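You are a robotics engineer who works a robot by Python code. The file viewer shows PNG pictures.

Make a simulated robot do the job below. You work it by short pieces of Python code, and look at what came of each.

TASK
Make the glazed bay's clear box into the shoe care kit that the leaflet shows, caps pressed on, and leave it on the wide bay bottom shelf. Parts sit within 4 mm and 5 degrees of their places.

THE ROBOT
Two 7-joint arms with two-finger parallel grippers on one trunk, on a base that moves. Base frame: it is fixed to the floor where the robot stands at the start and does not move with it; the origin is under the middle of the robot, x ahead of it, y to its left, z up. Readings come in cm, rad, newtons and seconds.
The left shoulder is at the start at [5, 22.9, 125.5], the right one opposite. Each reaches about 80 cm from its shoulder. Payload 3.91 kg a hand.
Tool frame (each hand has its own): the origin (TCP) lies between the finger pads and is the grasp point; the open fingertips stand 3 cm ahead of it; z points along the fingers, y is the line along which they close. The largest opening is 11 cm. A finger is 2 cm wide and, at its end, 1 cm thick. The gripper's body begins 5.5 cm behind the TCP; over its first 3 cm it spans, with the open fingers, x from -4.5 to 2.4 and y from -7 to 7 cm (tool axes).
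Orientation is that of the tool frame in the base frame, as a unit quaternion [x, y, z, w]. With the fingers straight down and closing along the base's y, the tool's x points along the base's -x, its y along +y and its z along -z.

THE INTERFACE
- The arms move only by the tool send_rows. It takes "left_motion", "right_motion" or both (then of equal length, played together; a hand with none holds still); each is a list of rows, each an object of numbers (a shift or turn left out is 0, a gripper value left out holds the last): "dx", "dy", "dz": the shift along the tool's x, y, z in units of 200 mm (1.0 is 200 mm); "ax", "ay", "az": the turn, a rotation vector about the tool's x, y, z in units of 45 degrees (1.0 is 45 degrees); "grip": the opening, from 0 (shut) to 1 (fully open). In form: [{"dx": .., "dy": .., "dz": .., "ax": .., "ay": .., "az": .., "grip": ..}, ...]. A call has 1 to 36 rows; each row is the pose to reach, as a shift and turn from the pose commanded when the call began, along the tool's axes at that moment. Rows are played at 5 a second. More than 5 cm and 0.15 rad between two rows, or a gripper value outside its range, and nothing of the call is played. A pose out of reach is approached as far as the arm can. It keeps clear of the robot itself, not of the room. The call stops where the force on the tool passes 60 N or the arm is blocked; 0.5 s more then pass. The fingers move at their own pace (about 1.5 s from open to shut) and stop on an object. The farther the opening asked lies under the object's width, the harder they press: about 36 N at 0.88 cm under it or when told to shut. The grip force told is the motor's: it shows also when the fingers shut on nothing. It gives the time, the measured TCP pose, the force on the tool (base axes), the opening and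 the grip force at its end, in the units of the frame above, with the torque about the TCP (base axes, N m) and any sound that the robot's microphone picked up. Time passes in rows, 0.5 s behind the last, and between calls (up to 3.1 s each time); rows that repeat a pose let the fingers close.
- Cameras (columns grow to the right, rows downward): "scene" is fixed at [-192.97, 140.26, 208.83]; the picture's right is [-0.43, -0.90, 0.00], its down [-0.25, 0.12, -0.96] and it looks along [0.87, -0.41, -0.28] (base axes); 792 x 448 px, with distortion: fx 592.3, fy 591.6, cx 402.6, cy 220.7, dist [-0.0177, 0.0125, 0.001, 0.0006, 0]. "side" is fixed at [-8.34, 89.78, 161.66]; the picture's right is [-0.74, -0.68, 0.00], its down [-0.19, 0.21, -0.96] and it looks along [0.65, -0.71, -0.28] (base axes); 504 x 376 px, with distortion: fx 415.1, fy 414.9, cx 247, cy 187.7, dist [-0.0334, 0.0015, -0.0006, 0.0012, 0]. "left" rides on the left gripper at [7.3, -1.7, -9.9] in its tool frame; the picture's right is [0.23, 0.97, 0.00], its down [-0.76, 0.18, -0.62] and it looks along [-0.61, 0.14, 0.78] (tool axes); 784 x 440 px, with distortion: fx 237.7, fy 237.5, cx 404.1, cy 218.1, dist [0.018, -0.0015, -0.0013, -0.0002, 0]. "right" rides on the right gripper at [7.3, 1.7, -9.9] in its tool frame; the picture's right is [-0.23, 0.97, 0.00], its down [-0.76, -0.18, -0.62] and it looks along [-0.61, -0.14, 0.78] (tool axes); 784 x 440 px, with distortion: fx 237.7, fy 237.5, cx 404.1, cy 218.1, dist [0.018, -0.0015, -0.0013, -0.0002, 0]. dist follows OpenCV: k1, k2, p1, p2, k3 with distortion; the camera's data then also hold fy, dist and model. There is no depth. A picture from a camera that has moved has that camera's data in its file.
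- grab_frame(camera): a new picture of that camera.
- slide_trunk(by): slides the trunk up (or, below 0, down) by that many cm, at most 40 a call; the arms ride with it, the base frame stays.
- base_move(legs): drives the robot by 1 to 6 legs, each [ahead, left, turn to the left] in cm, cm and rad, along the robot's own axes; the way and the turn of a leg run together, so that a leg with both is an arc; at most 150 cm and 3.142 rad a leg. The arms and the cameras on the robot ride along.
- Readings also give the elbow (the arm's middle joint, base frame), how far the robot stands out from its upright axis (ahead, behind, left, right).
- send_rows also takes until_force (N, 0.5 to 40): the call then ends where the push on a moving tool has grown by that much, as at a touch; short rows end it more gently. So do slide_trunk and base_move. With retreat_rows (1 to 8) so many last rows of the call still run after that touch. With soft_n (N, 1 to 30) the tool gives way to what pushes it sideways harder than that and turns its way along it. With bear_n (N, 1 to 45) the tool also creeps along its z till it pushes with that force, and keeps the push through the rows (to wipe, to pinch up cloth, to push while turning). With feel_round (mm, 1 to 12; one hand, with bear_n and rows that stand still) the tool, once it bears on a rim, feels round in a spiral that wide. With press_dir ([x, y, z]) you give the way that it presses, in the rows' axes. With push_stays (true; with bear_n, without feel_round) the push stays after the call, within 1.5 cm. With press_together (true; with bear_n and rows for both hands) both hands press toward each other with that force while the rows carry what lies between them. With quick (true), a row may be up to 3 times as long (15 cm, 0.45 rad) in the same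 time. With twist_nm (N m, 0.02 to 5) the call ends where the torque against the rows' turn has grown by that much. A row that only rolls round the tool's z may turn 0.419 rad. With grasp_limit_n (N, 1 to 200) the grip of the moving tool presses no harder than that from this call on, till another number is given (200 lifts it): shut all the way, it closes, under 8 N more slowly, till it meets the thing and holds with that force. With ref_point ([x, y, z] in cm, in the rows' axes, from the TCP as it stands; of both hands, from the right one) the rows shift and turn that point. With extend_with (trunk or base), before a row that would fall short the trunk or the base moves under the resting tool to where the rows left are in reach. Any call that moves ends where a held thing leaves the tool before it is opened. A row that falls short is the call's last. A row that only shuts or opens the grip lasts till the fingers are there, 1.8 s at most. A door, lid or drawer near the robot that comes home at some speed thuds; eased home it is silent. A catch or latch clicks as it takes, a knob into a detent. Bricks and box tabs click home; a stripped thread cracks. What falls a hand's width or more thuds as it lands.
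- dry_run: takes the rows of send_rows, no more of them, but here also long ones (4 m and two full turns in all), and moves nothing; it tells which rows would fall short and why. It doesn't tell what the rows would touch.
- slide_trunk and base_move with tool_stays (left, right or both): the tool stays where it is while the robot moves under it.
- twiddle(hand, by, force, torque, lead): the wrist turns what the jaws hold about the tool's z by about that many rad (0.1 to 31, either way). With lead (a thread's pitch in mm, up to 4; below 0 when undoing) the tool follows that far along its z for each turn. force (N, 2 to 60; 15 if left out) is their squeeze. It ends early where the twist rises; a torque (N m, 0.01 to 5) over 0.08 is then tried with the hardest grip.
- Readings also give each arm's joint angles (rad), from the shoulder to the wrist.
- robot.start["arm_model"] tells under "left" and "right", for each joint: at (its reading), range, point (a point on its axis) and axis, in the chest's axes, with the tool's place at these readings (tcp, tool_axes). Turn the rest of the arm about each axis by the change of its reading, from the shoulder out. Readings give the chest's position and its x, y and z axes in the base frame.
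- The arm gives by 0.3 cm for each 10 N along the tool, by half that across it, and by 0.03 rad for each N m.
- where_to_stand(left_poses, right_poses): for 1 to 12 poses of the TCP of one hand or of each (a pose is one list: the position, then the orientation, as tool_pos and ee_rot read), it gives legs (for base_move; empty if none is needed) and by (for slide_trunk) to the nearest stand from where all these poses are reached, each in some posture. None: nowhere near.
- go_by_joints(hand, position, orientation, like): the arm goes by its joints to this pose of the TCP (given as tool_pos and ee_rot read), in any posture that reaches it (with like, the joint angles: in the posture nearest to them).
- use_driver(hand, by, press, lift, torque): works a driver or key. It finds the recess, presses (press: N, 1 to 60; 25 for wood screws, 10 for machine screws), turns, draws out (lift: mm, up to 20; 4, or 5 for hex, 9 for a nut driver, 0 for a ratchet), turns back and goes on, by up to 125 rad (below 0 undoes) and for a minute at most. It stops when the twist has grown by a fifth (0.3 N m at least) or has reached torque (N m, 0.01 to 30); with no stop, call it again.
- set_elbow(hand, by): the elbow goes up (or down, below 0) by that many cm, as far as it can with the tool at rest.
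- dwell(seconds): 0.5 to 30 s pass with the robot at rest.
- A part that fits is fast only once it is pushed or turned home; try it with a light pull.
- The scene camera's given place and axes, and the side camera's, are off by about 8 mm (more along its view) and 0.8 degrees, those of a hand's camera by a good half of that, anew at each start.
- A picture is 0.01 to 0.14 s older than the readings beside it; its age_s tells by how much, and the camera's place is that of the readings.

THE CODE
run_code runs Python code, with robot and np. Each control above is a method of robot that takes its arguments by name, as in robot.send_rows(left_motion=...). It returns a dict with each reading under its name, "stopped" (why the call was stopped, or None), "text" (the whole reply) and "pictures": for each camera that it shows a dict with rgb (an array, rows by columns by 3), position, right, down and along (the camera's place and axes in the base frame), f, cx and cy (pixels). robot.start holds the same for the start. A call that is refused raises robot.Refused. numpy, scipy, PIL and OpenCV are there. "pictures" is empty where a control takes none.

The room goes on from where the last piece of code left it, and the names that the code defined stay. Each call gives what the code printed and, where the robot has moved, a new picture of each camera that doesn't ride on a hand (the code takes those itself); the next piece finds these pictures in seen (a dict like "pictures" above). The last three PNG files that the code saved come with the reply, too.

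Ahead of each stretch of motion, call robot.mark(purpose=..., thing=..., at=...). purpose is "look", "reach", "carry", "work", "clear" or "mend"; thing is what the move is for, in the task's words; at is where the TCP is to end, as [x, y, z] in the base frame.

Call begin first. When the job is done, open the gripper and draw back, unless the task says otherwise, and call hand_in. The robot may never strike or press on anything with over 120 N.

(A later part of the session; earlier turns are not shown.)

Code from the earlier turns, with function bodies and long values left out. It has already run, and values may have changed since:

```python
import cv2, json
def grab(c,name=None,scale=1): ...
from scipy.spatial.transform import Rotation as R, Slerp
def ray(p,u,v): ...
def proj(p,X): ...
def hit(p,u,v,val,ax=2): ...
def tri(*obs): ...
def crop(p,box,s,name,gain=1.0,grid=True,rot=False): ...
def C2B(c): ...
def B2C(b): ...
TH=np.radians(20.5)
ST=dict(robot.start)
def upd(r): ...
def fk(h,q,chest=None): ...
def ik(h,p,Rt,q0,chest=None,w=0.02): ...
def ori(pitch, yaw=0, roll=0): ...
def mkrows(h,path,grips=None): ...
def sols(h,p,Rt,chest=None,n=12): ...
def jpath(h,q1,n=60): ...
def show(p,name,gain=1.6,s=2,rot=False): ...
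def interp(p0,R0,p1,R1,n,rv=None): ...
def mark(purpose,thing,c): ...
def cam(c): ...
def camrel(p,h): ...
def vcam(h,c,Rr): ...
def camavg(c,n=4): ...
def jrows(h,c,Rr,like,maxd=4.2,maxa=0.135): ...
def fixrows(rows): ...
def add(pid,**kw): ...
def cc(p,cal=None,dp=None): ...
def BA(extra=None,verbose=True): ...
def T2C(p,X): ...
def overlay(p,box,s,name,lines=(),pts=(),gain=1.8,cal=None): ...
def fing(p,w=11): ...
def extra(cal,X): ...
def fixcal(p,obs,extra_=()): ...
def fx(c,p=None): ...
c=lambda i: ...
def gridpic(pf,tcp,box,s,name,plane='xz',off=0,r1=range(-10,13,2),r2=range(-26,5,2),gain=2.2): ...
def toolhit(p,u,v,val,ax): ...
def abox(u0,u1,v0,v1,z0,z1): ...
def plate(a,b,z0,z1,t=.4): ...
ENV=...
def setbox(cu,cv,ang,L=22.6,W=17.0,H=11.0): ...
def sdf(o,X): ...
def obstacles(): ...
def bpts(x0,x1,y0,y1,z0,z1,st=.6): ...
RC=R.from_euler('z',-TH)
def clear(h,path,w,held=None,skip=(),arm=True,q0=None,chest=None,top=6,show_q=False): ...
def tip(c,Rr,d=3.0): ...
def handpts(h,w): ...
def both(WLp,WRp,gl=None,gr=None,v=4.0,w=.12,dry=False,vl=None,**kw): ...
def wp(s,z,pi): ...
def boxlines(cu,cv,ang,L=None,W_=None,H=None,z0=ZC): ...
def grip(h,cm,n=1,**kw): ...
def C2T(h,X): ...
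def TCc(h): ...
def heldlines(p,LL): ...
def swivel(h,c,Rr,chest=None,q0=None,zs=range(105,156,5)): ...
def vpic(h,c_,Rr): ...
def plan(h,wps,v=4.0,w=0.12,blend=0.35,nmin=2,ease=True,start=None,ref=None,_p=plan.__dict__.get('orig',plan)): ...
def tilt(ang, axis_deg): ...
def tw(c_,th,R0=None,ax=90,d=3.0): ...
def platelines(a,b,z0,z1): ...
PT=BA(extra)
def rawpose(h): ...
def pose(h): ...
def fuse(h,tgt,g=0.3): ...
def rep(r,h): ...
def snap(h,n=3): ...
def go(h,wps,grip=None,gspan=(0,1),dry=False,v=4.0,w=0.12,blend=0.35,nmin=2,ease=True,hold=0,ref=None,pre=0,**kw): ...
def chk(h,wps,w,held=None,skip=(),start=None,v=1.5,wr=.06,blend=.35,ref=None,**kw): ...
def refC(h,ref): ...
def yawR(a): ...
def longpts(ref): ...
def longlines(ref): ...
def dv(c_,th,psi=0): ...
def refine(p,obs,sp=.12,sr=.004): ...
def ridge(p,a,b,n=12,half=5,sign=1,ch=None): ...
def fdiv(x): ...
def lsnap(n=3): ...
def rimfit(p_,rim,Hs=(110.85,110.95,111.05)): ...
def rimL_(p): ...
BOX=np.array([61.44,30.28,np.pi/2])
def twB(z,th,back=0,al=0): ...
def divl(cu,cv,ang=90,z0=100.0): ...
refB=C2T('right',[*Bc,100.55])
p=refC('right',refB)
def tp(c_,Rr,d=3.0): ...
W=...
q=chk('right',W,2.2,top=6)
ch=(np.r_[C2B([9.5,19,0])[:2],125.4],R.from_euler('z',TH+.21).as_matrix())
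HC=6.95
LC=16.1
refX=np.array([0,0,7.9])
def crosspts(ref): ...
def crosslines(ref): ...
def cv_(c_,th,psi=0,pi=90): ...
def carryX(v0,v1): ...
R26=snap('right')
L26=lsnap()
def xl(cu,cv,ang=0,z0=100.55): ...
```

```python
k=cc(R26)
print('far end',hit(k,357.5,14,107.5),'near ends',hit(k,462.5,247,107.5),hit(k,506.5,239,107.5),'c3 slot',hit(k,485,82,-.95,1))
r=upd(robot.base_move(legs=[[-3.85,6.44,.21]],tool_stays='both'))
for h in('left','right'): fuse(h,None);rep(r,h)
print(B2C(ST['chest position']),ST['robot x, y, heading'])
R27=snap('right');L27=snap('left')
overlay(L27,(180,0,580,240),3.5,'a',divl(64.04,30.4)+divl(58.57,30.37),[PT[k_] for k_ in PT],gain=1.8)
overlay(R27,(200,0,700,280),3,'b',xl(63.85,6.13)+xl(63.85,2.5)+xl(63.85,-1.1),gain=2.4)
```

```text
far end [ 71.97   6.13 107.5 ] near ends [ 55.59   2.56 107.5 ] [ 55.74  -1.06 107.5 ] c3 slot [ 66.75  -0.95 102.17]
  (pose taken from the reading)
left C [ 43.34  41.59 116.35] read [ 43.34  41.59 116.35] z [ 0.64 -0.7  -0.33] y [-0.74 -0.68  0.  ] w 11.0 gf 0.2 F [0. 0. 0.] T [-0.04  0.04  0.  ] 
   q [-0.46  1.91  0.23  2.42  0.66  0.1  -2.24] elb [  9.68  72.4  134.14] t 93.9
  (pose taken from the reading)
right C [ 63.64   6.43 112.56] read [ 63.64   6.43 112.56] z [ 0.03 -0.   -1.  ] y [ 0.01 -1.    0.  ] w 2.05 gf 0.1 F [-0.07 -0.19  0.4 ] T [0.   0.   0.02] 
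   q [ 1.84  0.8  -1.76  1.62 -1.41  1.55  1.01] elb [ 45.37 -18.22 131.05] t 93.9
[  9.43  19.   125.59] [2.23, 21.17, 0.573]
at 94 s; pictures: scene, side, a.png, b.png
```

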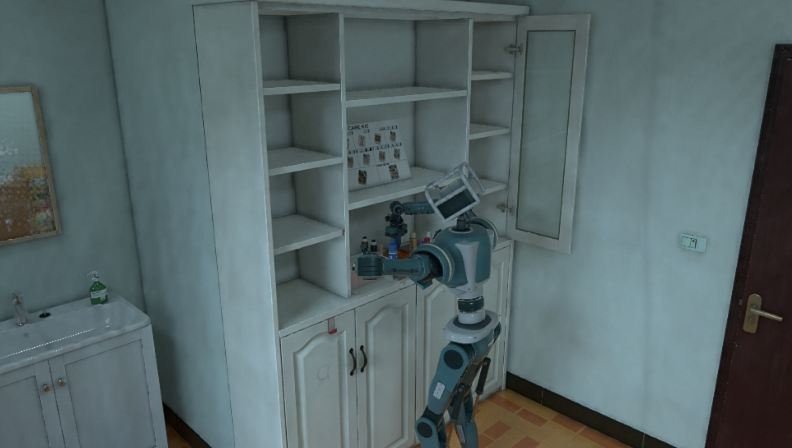

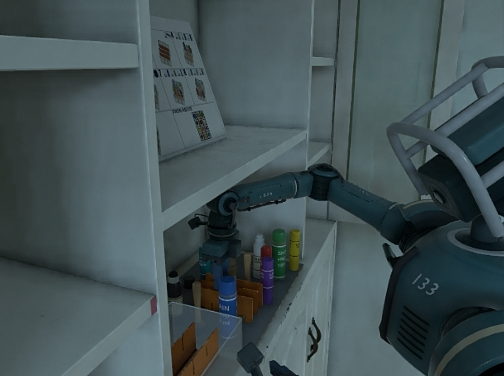

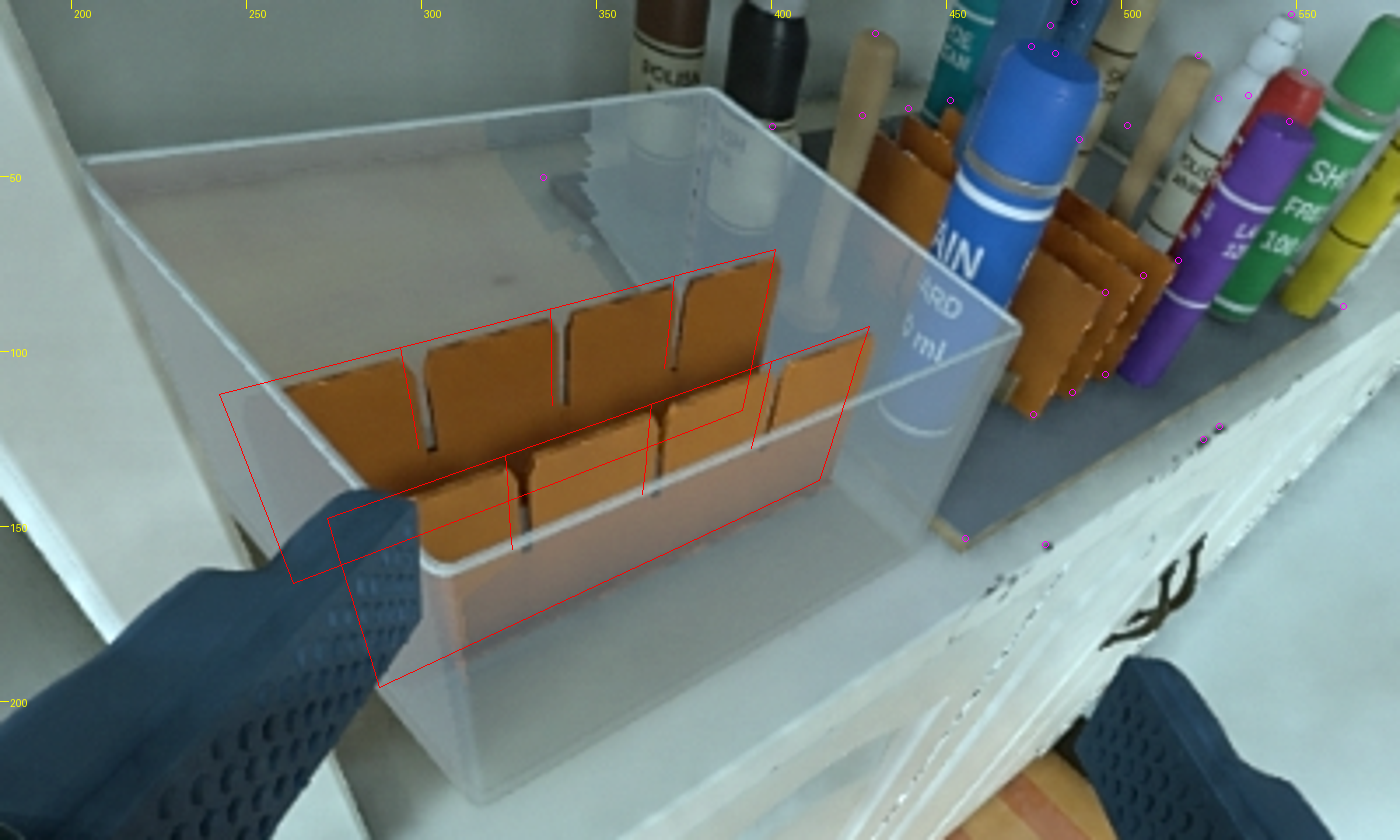

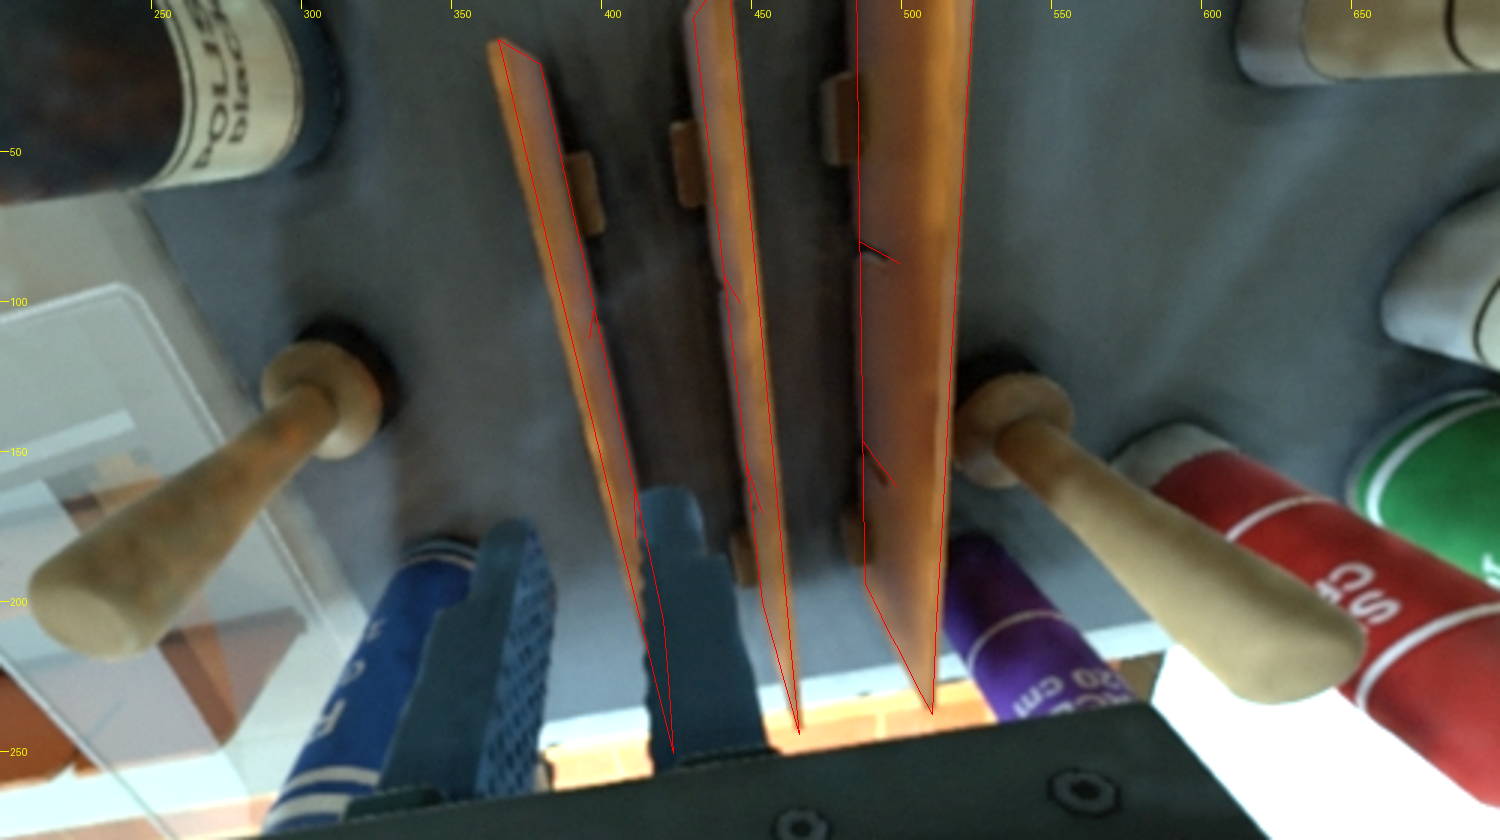

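```python
def track(pa,pb,X):
    ua=proj(cc(pa),X).astype(np.float32);ub=proj(cc(pb),X).astype(np.float32)
    ga,gb=[cv2.cvtColor(p_['rgb'],cv2.COLOR_RGB2GRAY) for p_ in(pa,pb)]
    gb=np.clip(gb*(ga.mean()/gb.mean()),0,255).astype(np.uint8)
    u2,st,er=cv2.calcOpticalFlowPyrLK(ga,gb,ua.reshape(-1,1,2),ub.reshape(-1,1,2).copy(),winSize=(13,13),maxLevel=1,flags=cv2.OPTFLOW_USE_INITIAL_FLOW)
    return [(x,u) for x,u,s_ in zip(X,u2[:,0],st[:,0]) if s_]
X=np.array([PT[k_] for k_ in('chip','chA','chB','matFL','purple','c1fb','brush1')]+[hit(cc(L26),*uv,z) for uv,z in[((303.7,166),110.95),((380,25.6),110.95),((469.5,93.8),110.95),((300.5,129),103.9),((338.5,116),103.9),((370.5,105),103.9),((321,80.5),100),((284,247),100)]])
refine(L27,track(L26,L27,X),.2,.006)
def lsnap(n=3): return {**L27,'rgb':camavg('left',n)['rgb']}
W=[tp([63.85,6.17,108],ori(90)),tp([63.85,6.17,105.3],ori(90))]
chk('right',W,2.05,top=4)
go('right',W,v=1.5)
R28=snap('right')
grip('right',0)
R29=snap('right')
refX=np.array([0,0,TCc('right')[2]-100.55])
overlay(R29,(250,0,600,280),4,'b',heldlines(R29,crosslines(refX)),gain=2.6)
```

```text
refine [0.08 0.06 0.07] [ 0.01 -0.24 -0.14] rms 18.6438806979832
  clear: finger-c1 0.7@2, finger-c2 1.1@4, rail-brush1 1.3@4, rail-blue 1.4@2 | ik 0.00 [ 1.76  0.8  -1.79  1.59 -1.44  1.49  0.99]
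right C [ 63.84   6.16 108.29] read [ 63.83   6.13 108.27] z [ 0. -0. -1.] y [-0. -1.  0.] w 2.05 gf 0.0 F [-0.48 -0.14 -0.6 ] T [-0.03 -0.01 -0.02] 
   q [ 1.76  0.8  -1.79  1.6  -1.44  1.49  1.  ] elb [ 46.18 -18.03 129.44] t 95.2
right C [ 63.84   6.16 108.29] read [ 63.83   6.13 108.25] z [ 0. -0. -1.] y [-0. -1.  0.] w 0.18 gf 35.3 F [-0.09  0.89  0.5 ] T [0.   0.03 0.  ] 
   q [ 1.76  0.8  -1.79  1.6  -1.44  1.49  1.  ] elb [ 46.18 -18.03 129.44] t 96.0
at 96 s; pictures: scene, side, b.png
```

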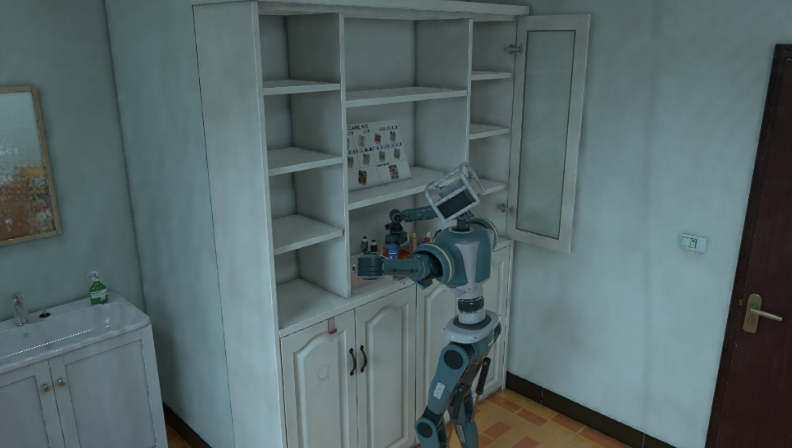

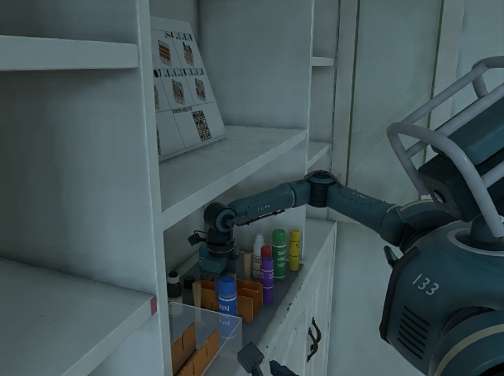

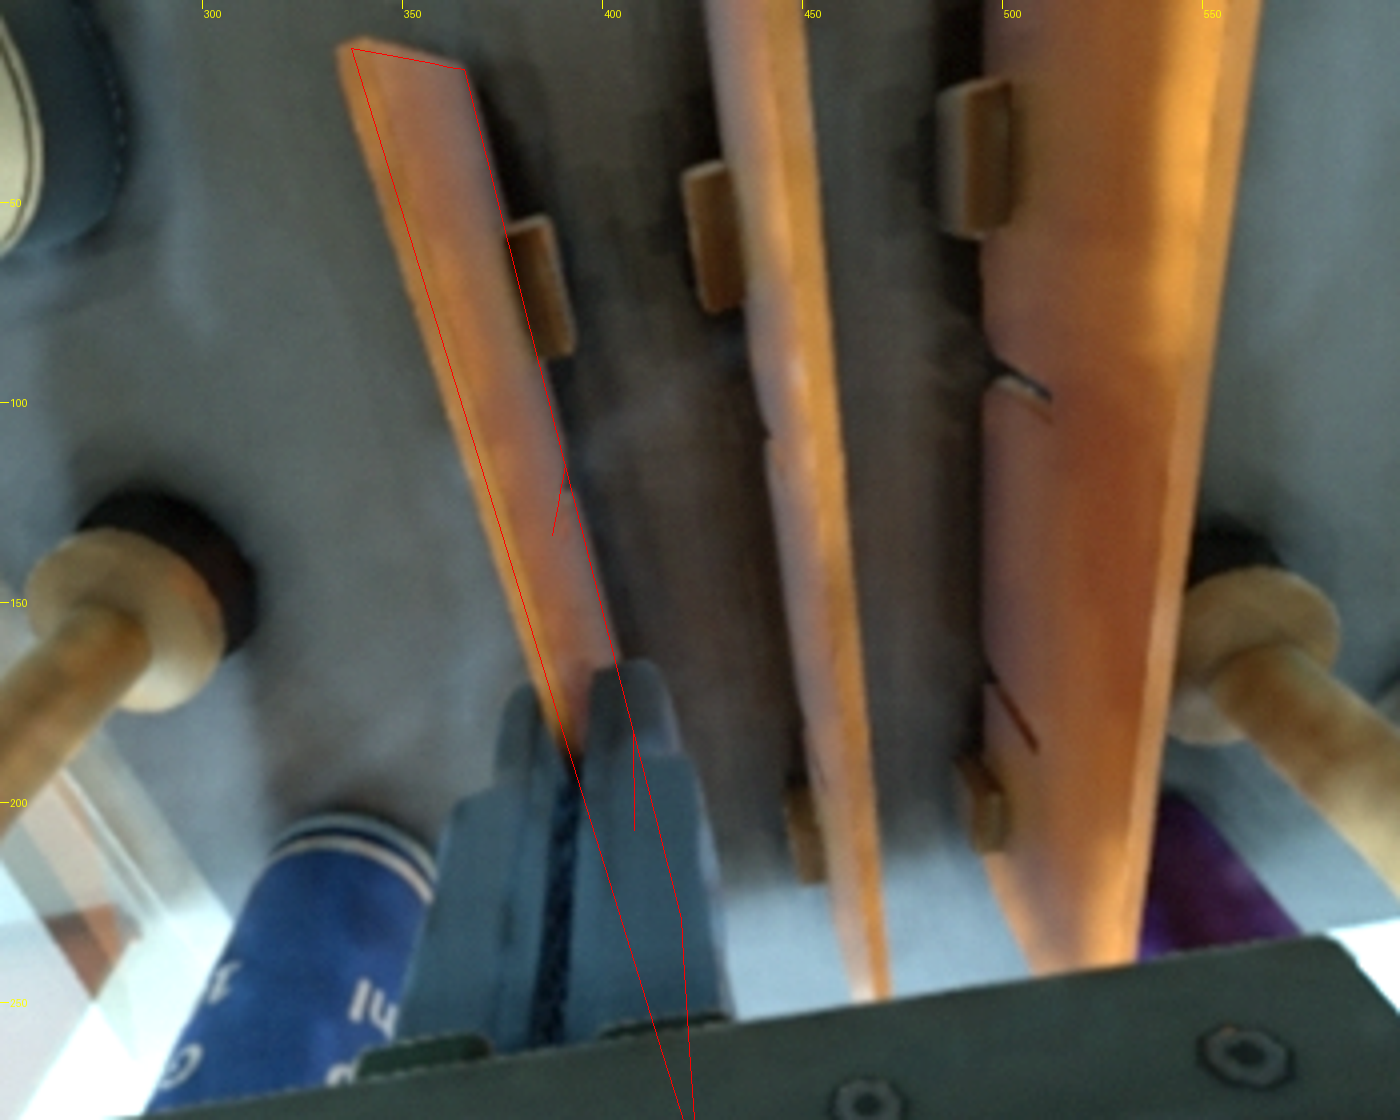

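```python
k=cc(R29);print(hit(k,512,99,-.95,1),hit(k,508.5,186.5,-.95,1),hit(k,496,92.5,100.55),hit(k,497,169,100.55))
LC=16.15;refX[0]=.04
def safe(h,W,w,held=None,skip=(),lim=0.4,ign=(),**kw):
    import io,contextlib
    f=io.StringIO()
    with contextlib.redirect_stdout(f): chk(h,W,w,held,skip,top=12,**kw)
    s=f.getvalue();print(s[:330],s[s.index('| ik'):].strip())
    items=[x.split() for x in s.split('clear:')[1].split('|')[0].split(',')]
    bad=[x for x in items if float(x[1].split('@')[0])<lim and not any(g in x[0] for g in ign)]
    assert not bad,bad
    assert float(s.split('| ik')[1].split()[0])<.5,'ik'
W=[cv_([63.85,6.16,104.8],0),cv_([63.8,6.16,108.6],20),cv_([63.5,6.9,112.5],38),cv_([63,9,117.6],53),cv_([61.8,27,117.5],52,-8),cv_([61.31,30.4,111.8],37,-16)]
safe('right',W,.2,crosspts(refX),['c1'],ref=refX)
mark('carry','first cross divider',[61.3,30.4,108])
go('right',W,ref=refX,v=2.6,w=.1)
del ENV['c1']
R30=snap('right');L30=lsnap()
GRID=divl(64.04,30.4)+divl(58.57,30.37)
overlay(L30,(200,0,500,200),5,'a',GRID+[(L_,(0,255,0)) for L_ in heldlines(R30,crosslines(refX))],gain=1.8)
overlay(R30,(100,0,700,280),2.6,'b',[(L_,(0,255,0)) for L_ in GRID]+boxlines(*BOX,22.1,16.57)[1:2],gain=1.8)
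```

```text
[ 66.65  -0.95 103.51] [ 61.01  -0.95 103.64] [ 66.39  -0.93 100.55] [ 60.73  -1.06 100.55]
  clear: held-box0 0.8@36, held-mat 0.8@0, held-box2 0.9@36, held-counter 1.3@0, forearm-shelf 1.3@36, wrist-shelf 1.4@29, rail-blue 1.4@0, ctrl-blue 1.5@0, rail-brush1 1.7@0, held-blue 1.8@22, finger-c2 2.2@0, held-c2 3.1@5 | ik 0.00 [ 1.9   0.63 -1.76  1.75 -1.31  0.89  1.58]
 | ik 0.00 [ 1.9   0.63 -1.76  1.75 -1.31  0.89  1.58]
right C [ 59.97  25.89 117.98] read [ 59.93  25.81 117.97] z [ 0.16  0.58 -0.8 ] y [-0.22 -0.77 -0.6 ] w 0.18 gf 36.1 F [0.23 0.34 0.4 ] T [-0.03  0.   -0.02] 
   q [ 1.91  0.64 -1.76  1.75 -1.31  0.89  1.58] elb [ 47.03 -13.59 134.07] t 101.0
at 101 s; pictures: scene, side, a.png, b.png
```

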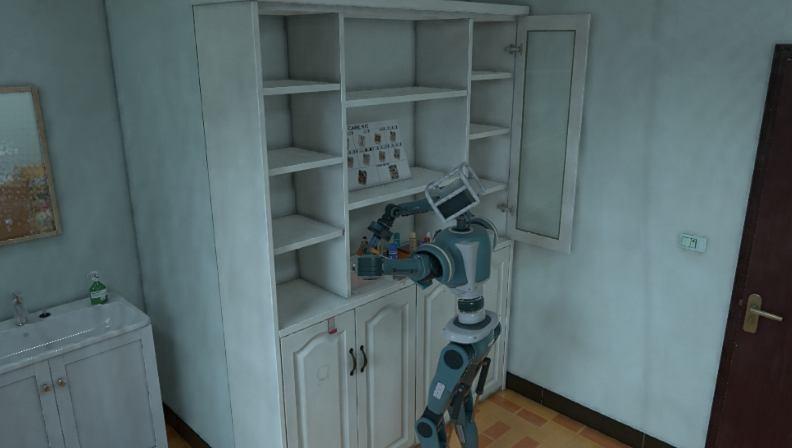

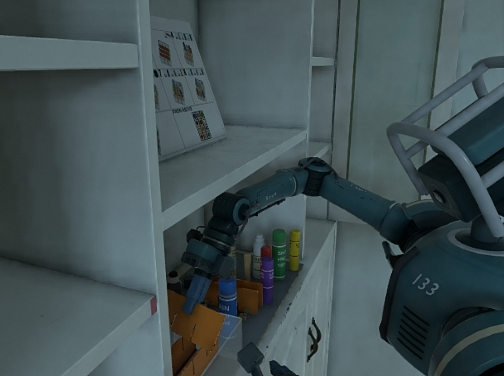

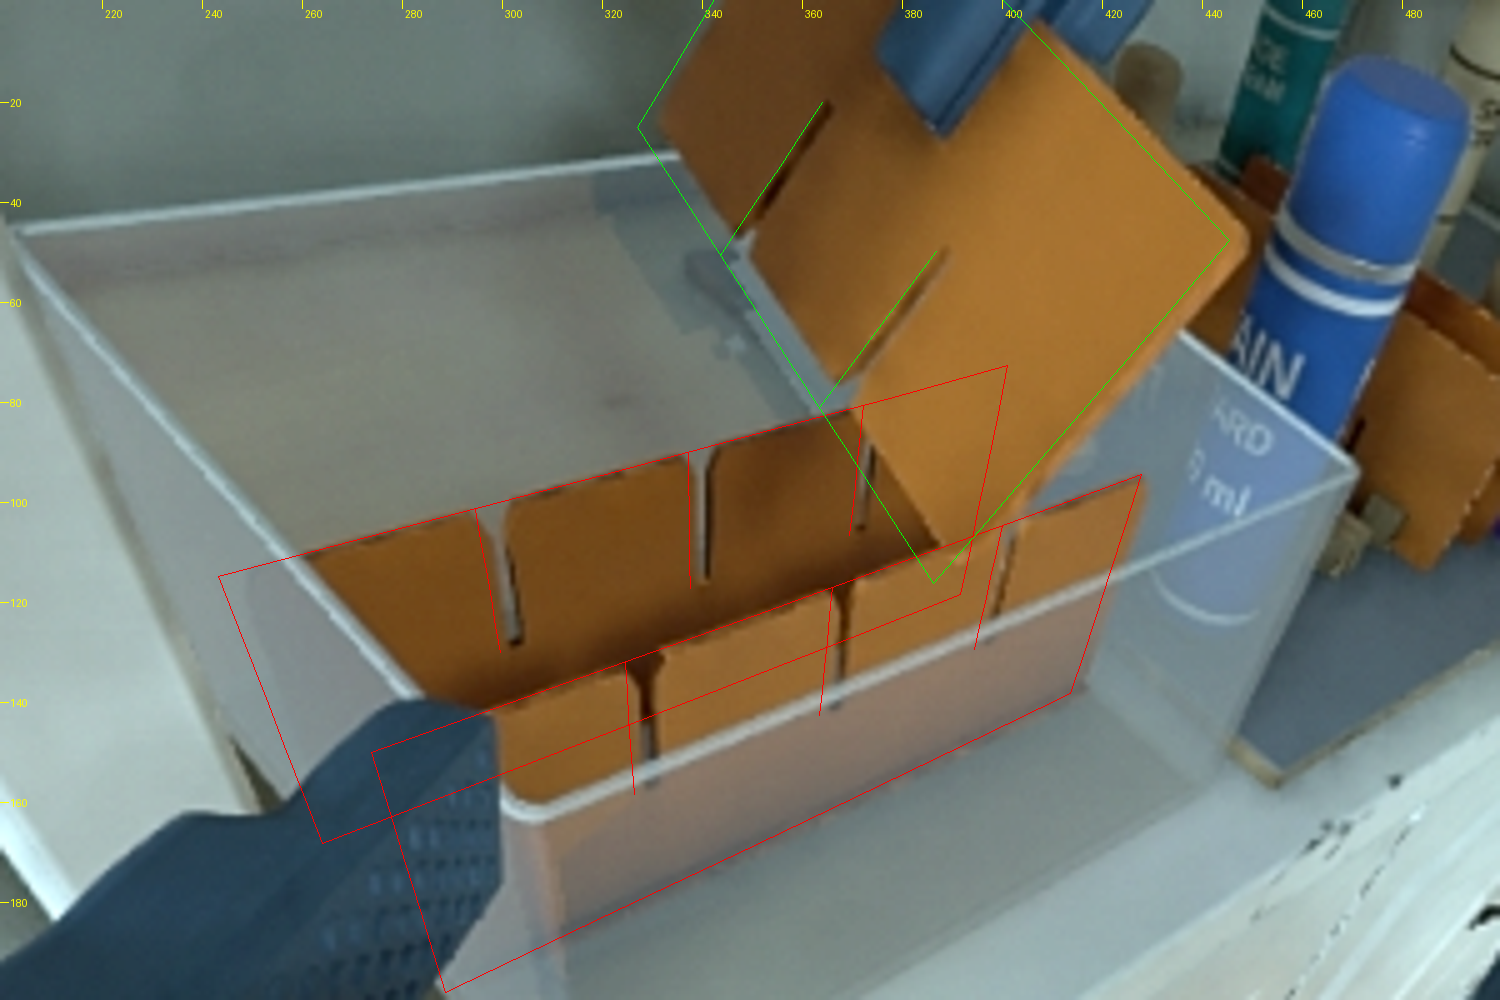

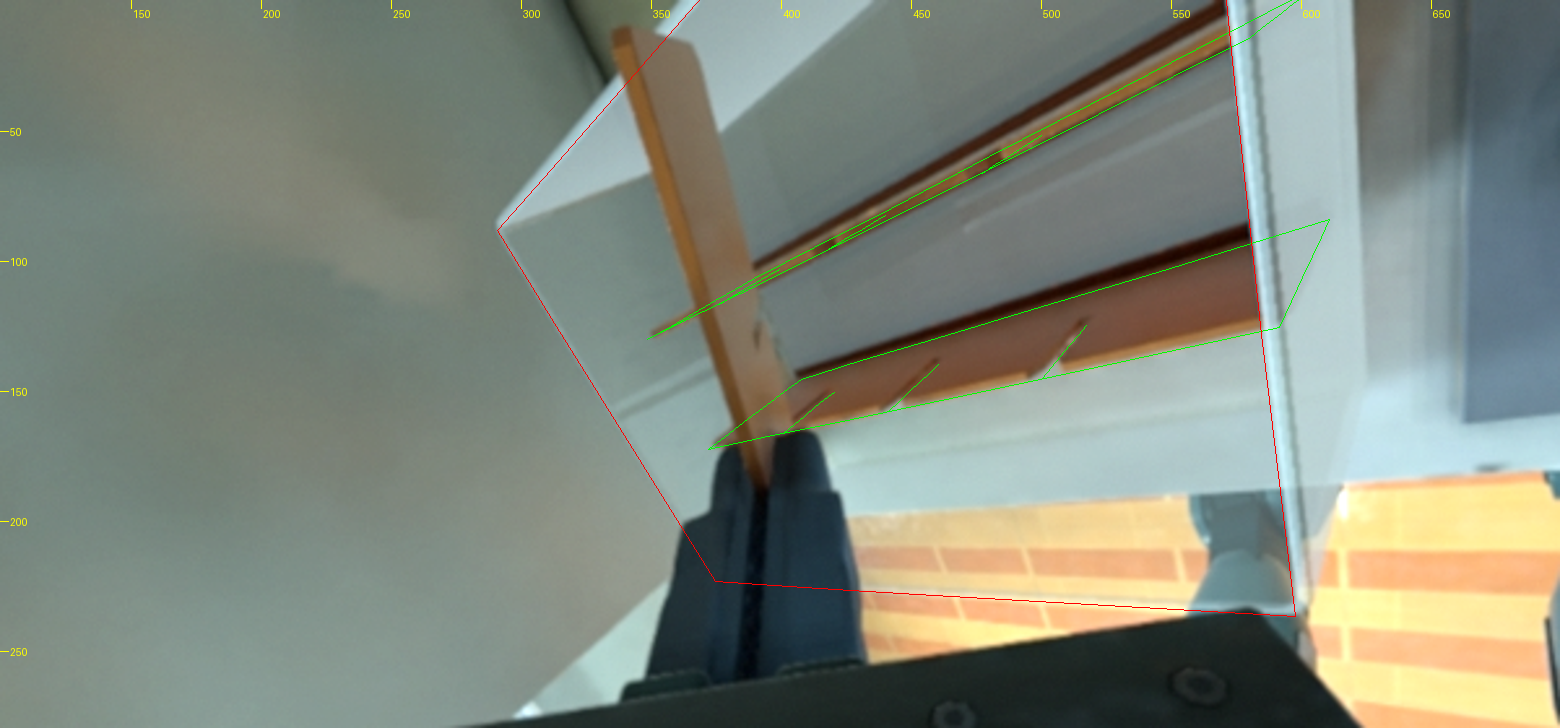

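```python
W=[cv_([61.43,30.4,109.7],27,-15),cv_([61.43,30.4,108.3],14,-2),cv_([61.43,30.4,107.7],4,0)]
safe('right',W,.2,crosspts(refX-[0,0,.3]),['box'],ref=refX,lim=0.0)
go('right',W,ref=refX,v=1.0,w=.07,until_force=4)
R31=snap('right');L31=lsnap()
overlay(L31,(260,30,440,170),8,'a',GRID+[(L_,(0,255,0)) for L_ in heldlines(R31,crosslines(refX))],gain=1.8)
overlay(R31,(220,0,600,260),4,'b',[(L_,(0,255,0)) for L_ in GRID]+boxlines(*BOX,22.1,16.57)[1:2]+heldlines(R31,crosslines(refX)),gain=2.2)
```

```text
clear: forearm-shelf -0.7@11, held-LA 0.4@12, held-LB 0.4@12, wrist-shelf 0.9@10, flange-shelf 3.4@10, rail-blue 4.7@0, finger-LA 5.0@12, finger-LB 5.1@12, ctrl-blue 7.6@0, held-counter 8.0@12, finger-blue 8.3@0, rail-brush1 8.6@0 | ik 0.00 [ 1.9   0.15 -1.83  1.17 -1.16  1.45  1.19]
 | ik 0.00 [ 1.9   0.15 -1.83  1.17 -1.16  1.45  1.19]
Traceback (most recent call last):
  File "code73", line 3, in <module>
    safe('right',W,.2,crosspts(refX-[0,0,.3]),['box'],ref=refX,lim=0.0)
    ~~~~^^^^^^^^^^^^^^^^^^^^^^^^^^^^^^^^^^^^^^^^^^^^^^^^^^^^^^^^^^^^^^^
  File "code72", line 11, in safe
    assert not bad,bad
           ^^^^^^^
AssertionError: [['forearm-shelf', '-0.7@11']]
at 101 s; pictures: none, as the robot has not moved
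```

```python
r=upd(robot.set_elbow(hand='right',by=-5));fuse('right',pose('right'));rep(r,'right')
safe('right',W,.2,crosspts(refX-[0,0,.3]),['box'],ref=refX,lim=0.0)
go('right',W,ref=refX,v=1.0,w=.07,until_force=4)
R31=snap('right');L31=lsnap()
overlay(L31,(260,30,440,170),8,'a',GRID+[(L_,(0,255,0)) for L_ in heldlines(R31,crosslines(refX))],gain=1.8)
overlay(R31,(220,0,600,260),4,'b',[(L_,(0,255,0)) for L_ in GRID]+boxlines(*BOX,22.1,16.57)[1:2]+heldlines(R31,crosslines(refX)),gain=2.2)
```

```text
right C [ 59.96  25.86 117.98] read [ 59.95  25.77 117.99] z [ 0.16  0.58 -0.8 ] y [-0.22 -0.77 -0.6 ] w 0.18 gf 36.0 F [-0.42 -0.27 -0.6 ] T [-0.02 -0.   -0.02] 
   q [ 1.69  0.65 -1.49  1.76 -1.48  1.06  1.62] elb [ 47.91 -13.57 128.96] t 102.1
  clear: held-LA 0.4@12, held-LB 0.4@12, wrist-shelf 0.9@10, forearm-shelf 1.1@10, flange-shelf 3.4@10, rail-blue 4.7@0, finger-LA 5.0@12, finger-LB 5.1@12, ctrl-blue 7.6@0, held-counter 8.0@12, finger-blue 8.3@0, rail-brush1 8.6@0 | ik 0.00 [ 1.78  0.16 -1.62  1.17 -1.35  1.57  1.23]
 | ik 0.00 [ 1.78  0.16 -1.62  1.17 -1.35  1.57  1.23]
right C [ 61.45  29.85 115.44] read [ 61.59  29.84 115.47] z [ 0.    0.07 -1.  ] y [ 0.   -1.   -0.07] w 0.18 gf 36.2 F [ 0.11  0.28 -0.7 ] T [ 0.    0.03 -0.02] 
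   q [ 1.78  0.16 -1.62  1.17 -1.35  1.57  1.23] elb [ 49.75   1.03 132.05] t 105.1
at 105 s; pictures: scene, side, a.png, b.png
```

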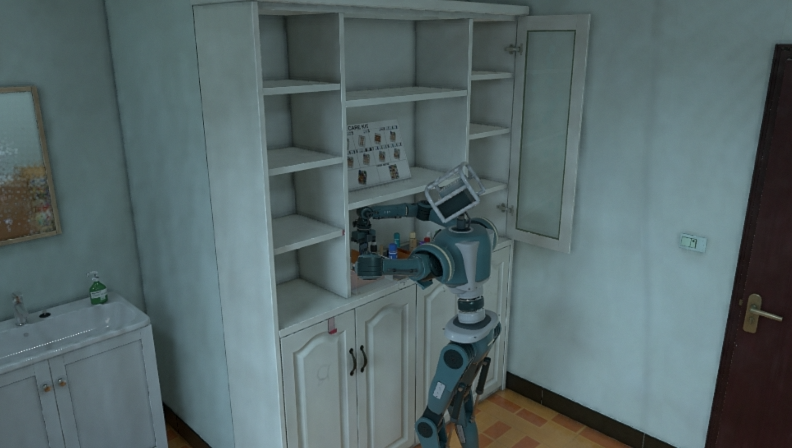

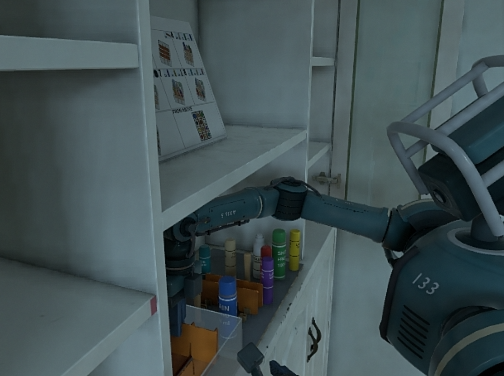

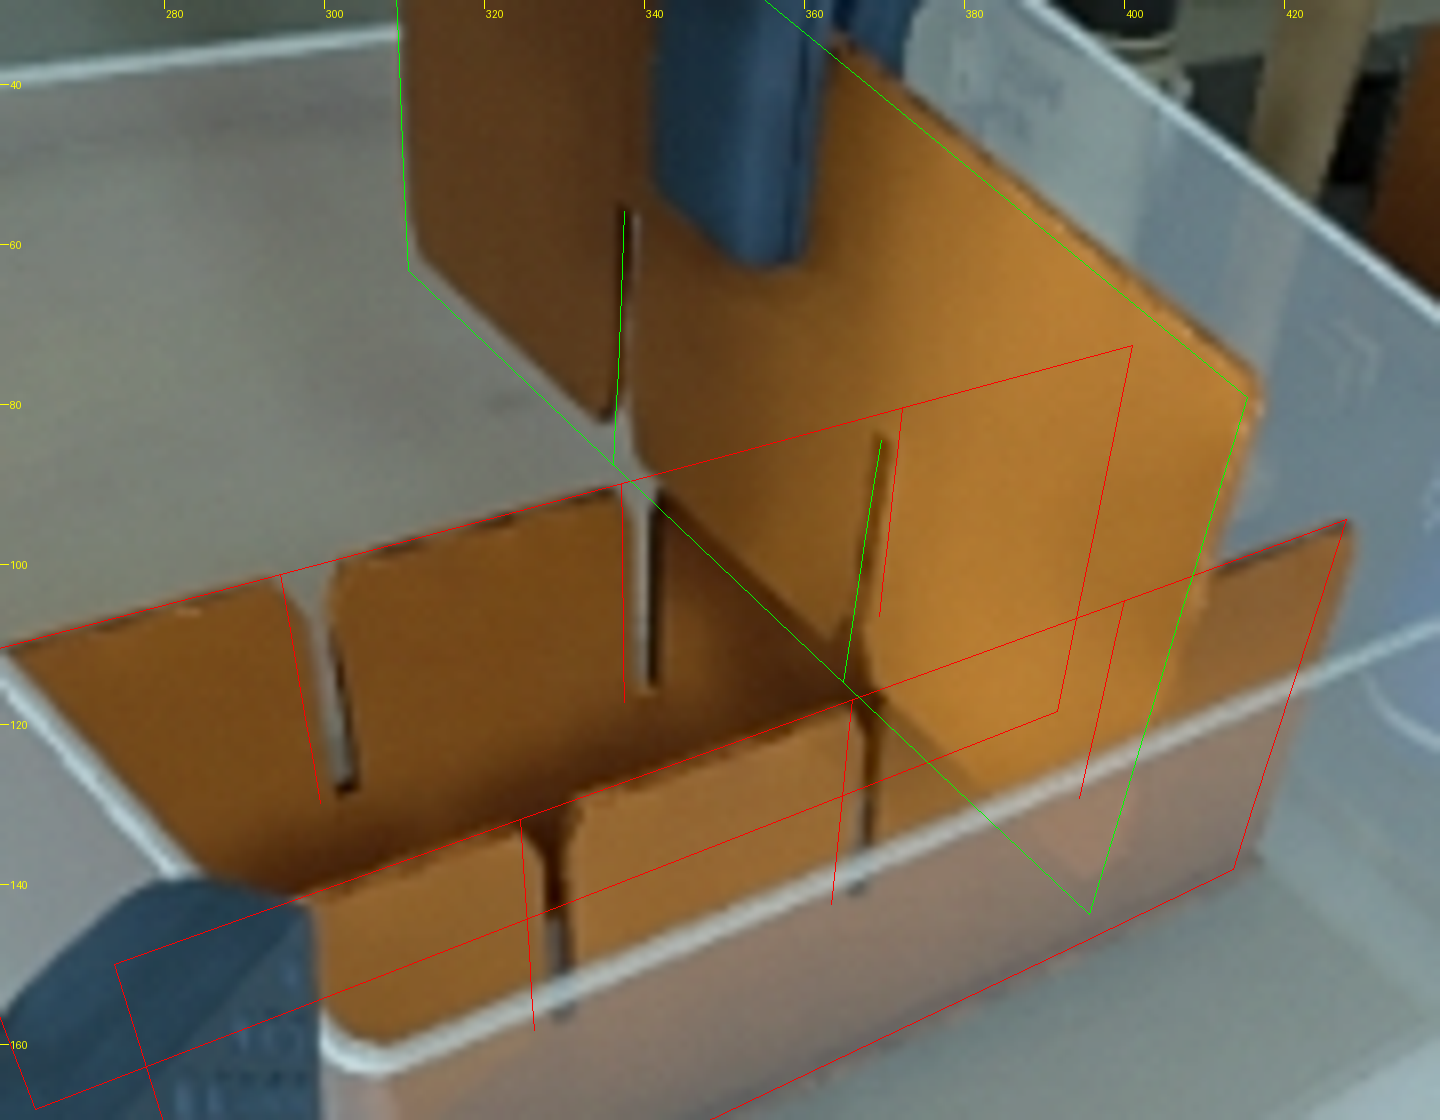

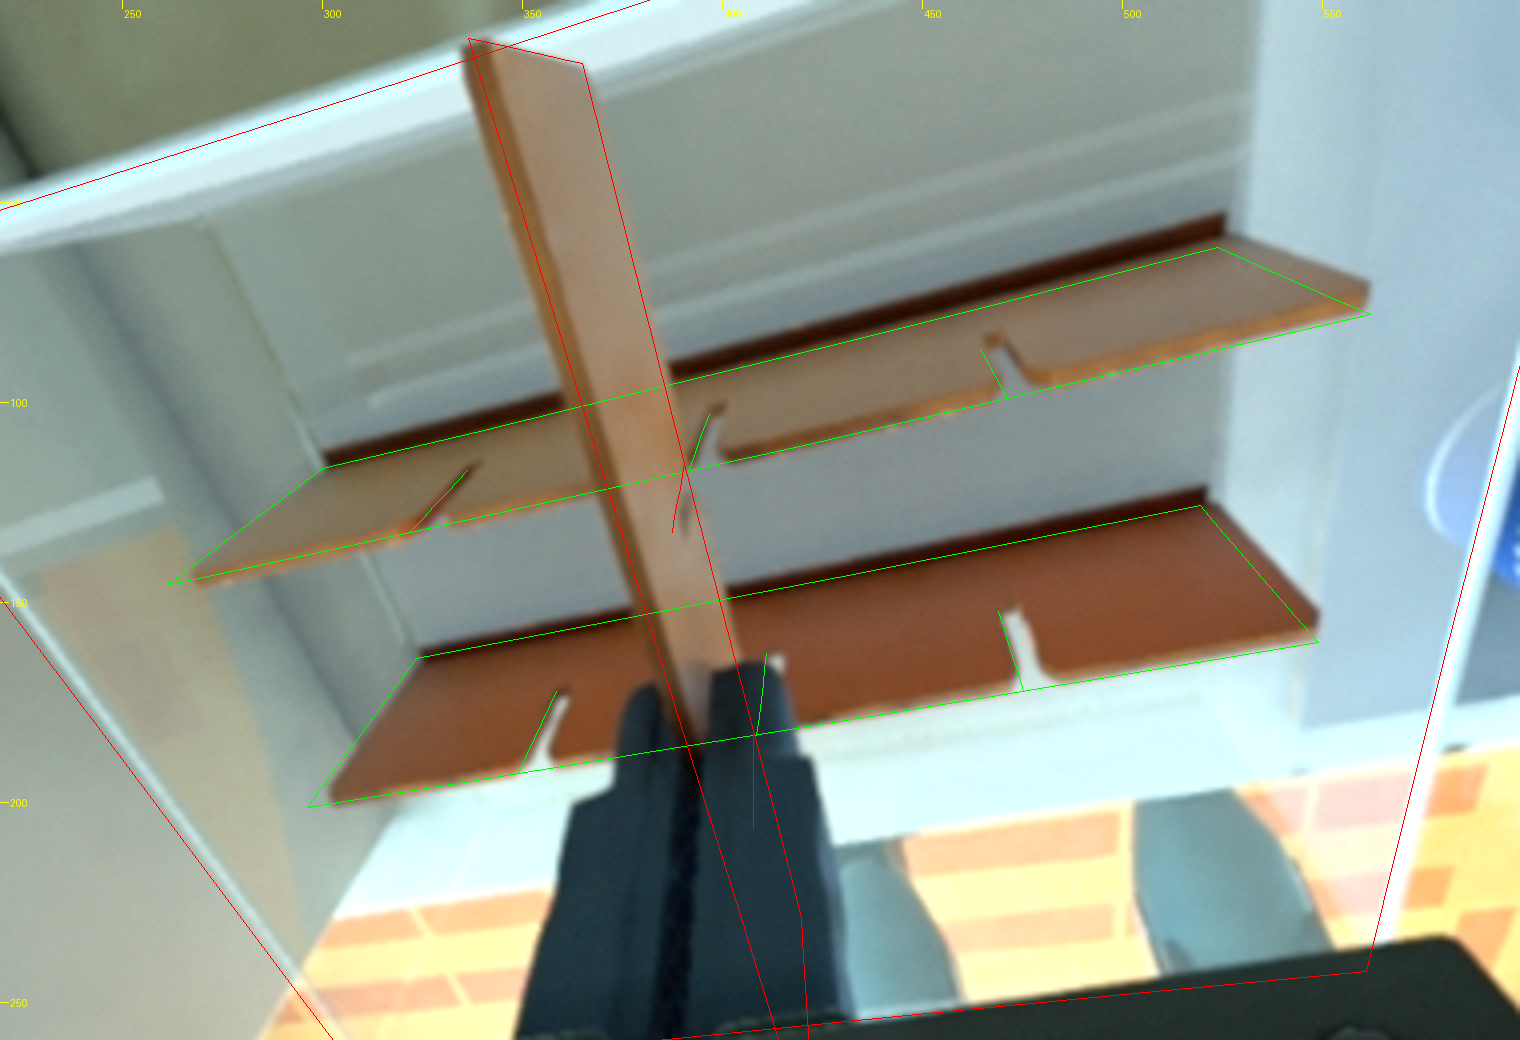

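```python
W=[cv_([61.38,30.18,107.3],2),cv_([61.38,30.18,106.2],0),cv_([61.38,30.18,104.5],0)]
go('right',W,ref=refX,v=.45,w=.05,until_force=3,blend=.2)
R32=snap('right');L32=lsnap()
overlay(L32,(260,30,440,170),8,'a',gain=1.8)
overlay(R32,(220,0,600,260),4,'b',gain=2.2)
print(refC('right',refX))
```

```text
right C [ 61.32  30.18 112.24] read [ 61.26  30.19 112.24] z [ 0.  0. -1.] y [-0. -1. -0.] w 0.18 gf 36.0 F [ 1.53 -0.47 -0.3 ] T [-0.02 -0.06  0.04] 
   q [ 1.74  0.12 -1.66  1.15 -1.39  1.57  1.24] elb [ 49.41   2.73 130.81] t 107.4
[ 61.36  30.19 104.5 ]
at 107 s; pictures: scene, side, a.png, b.png
```

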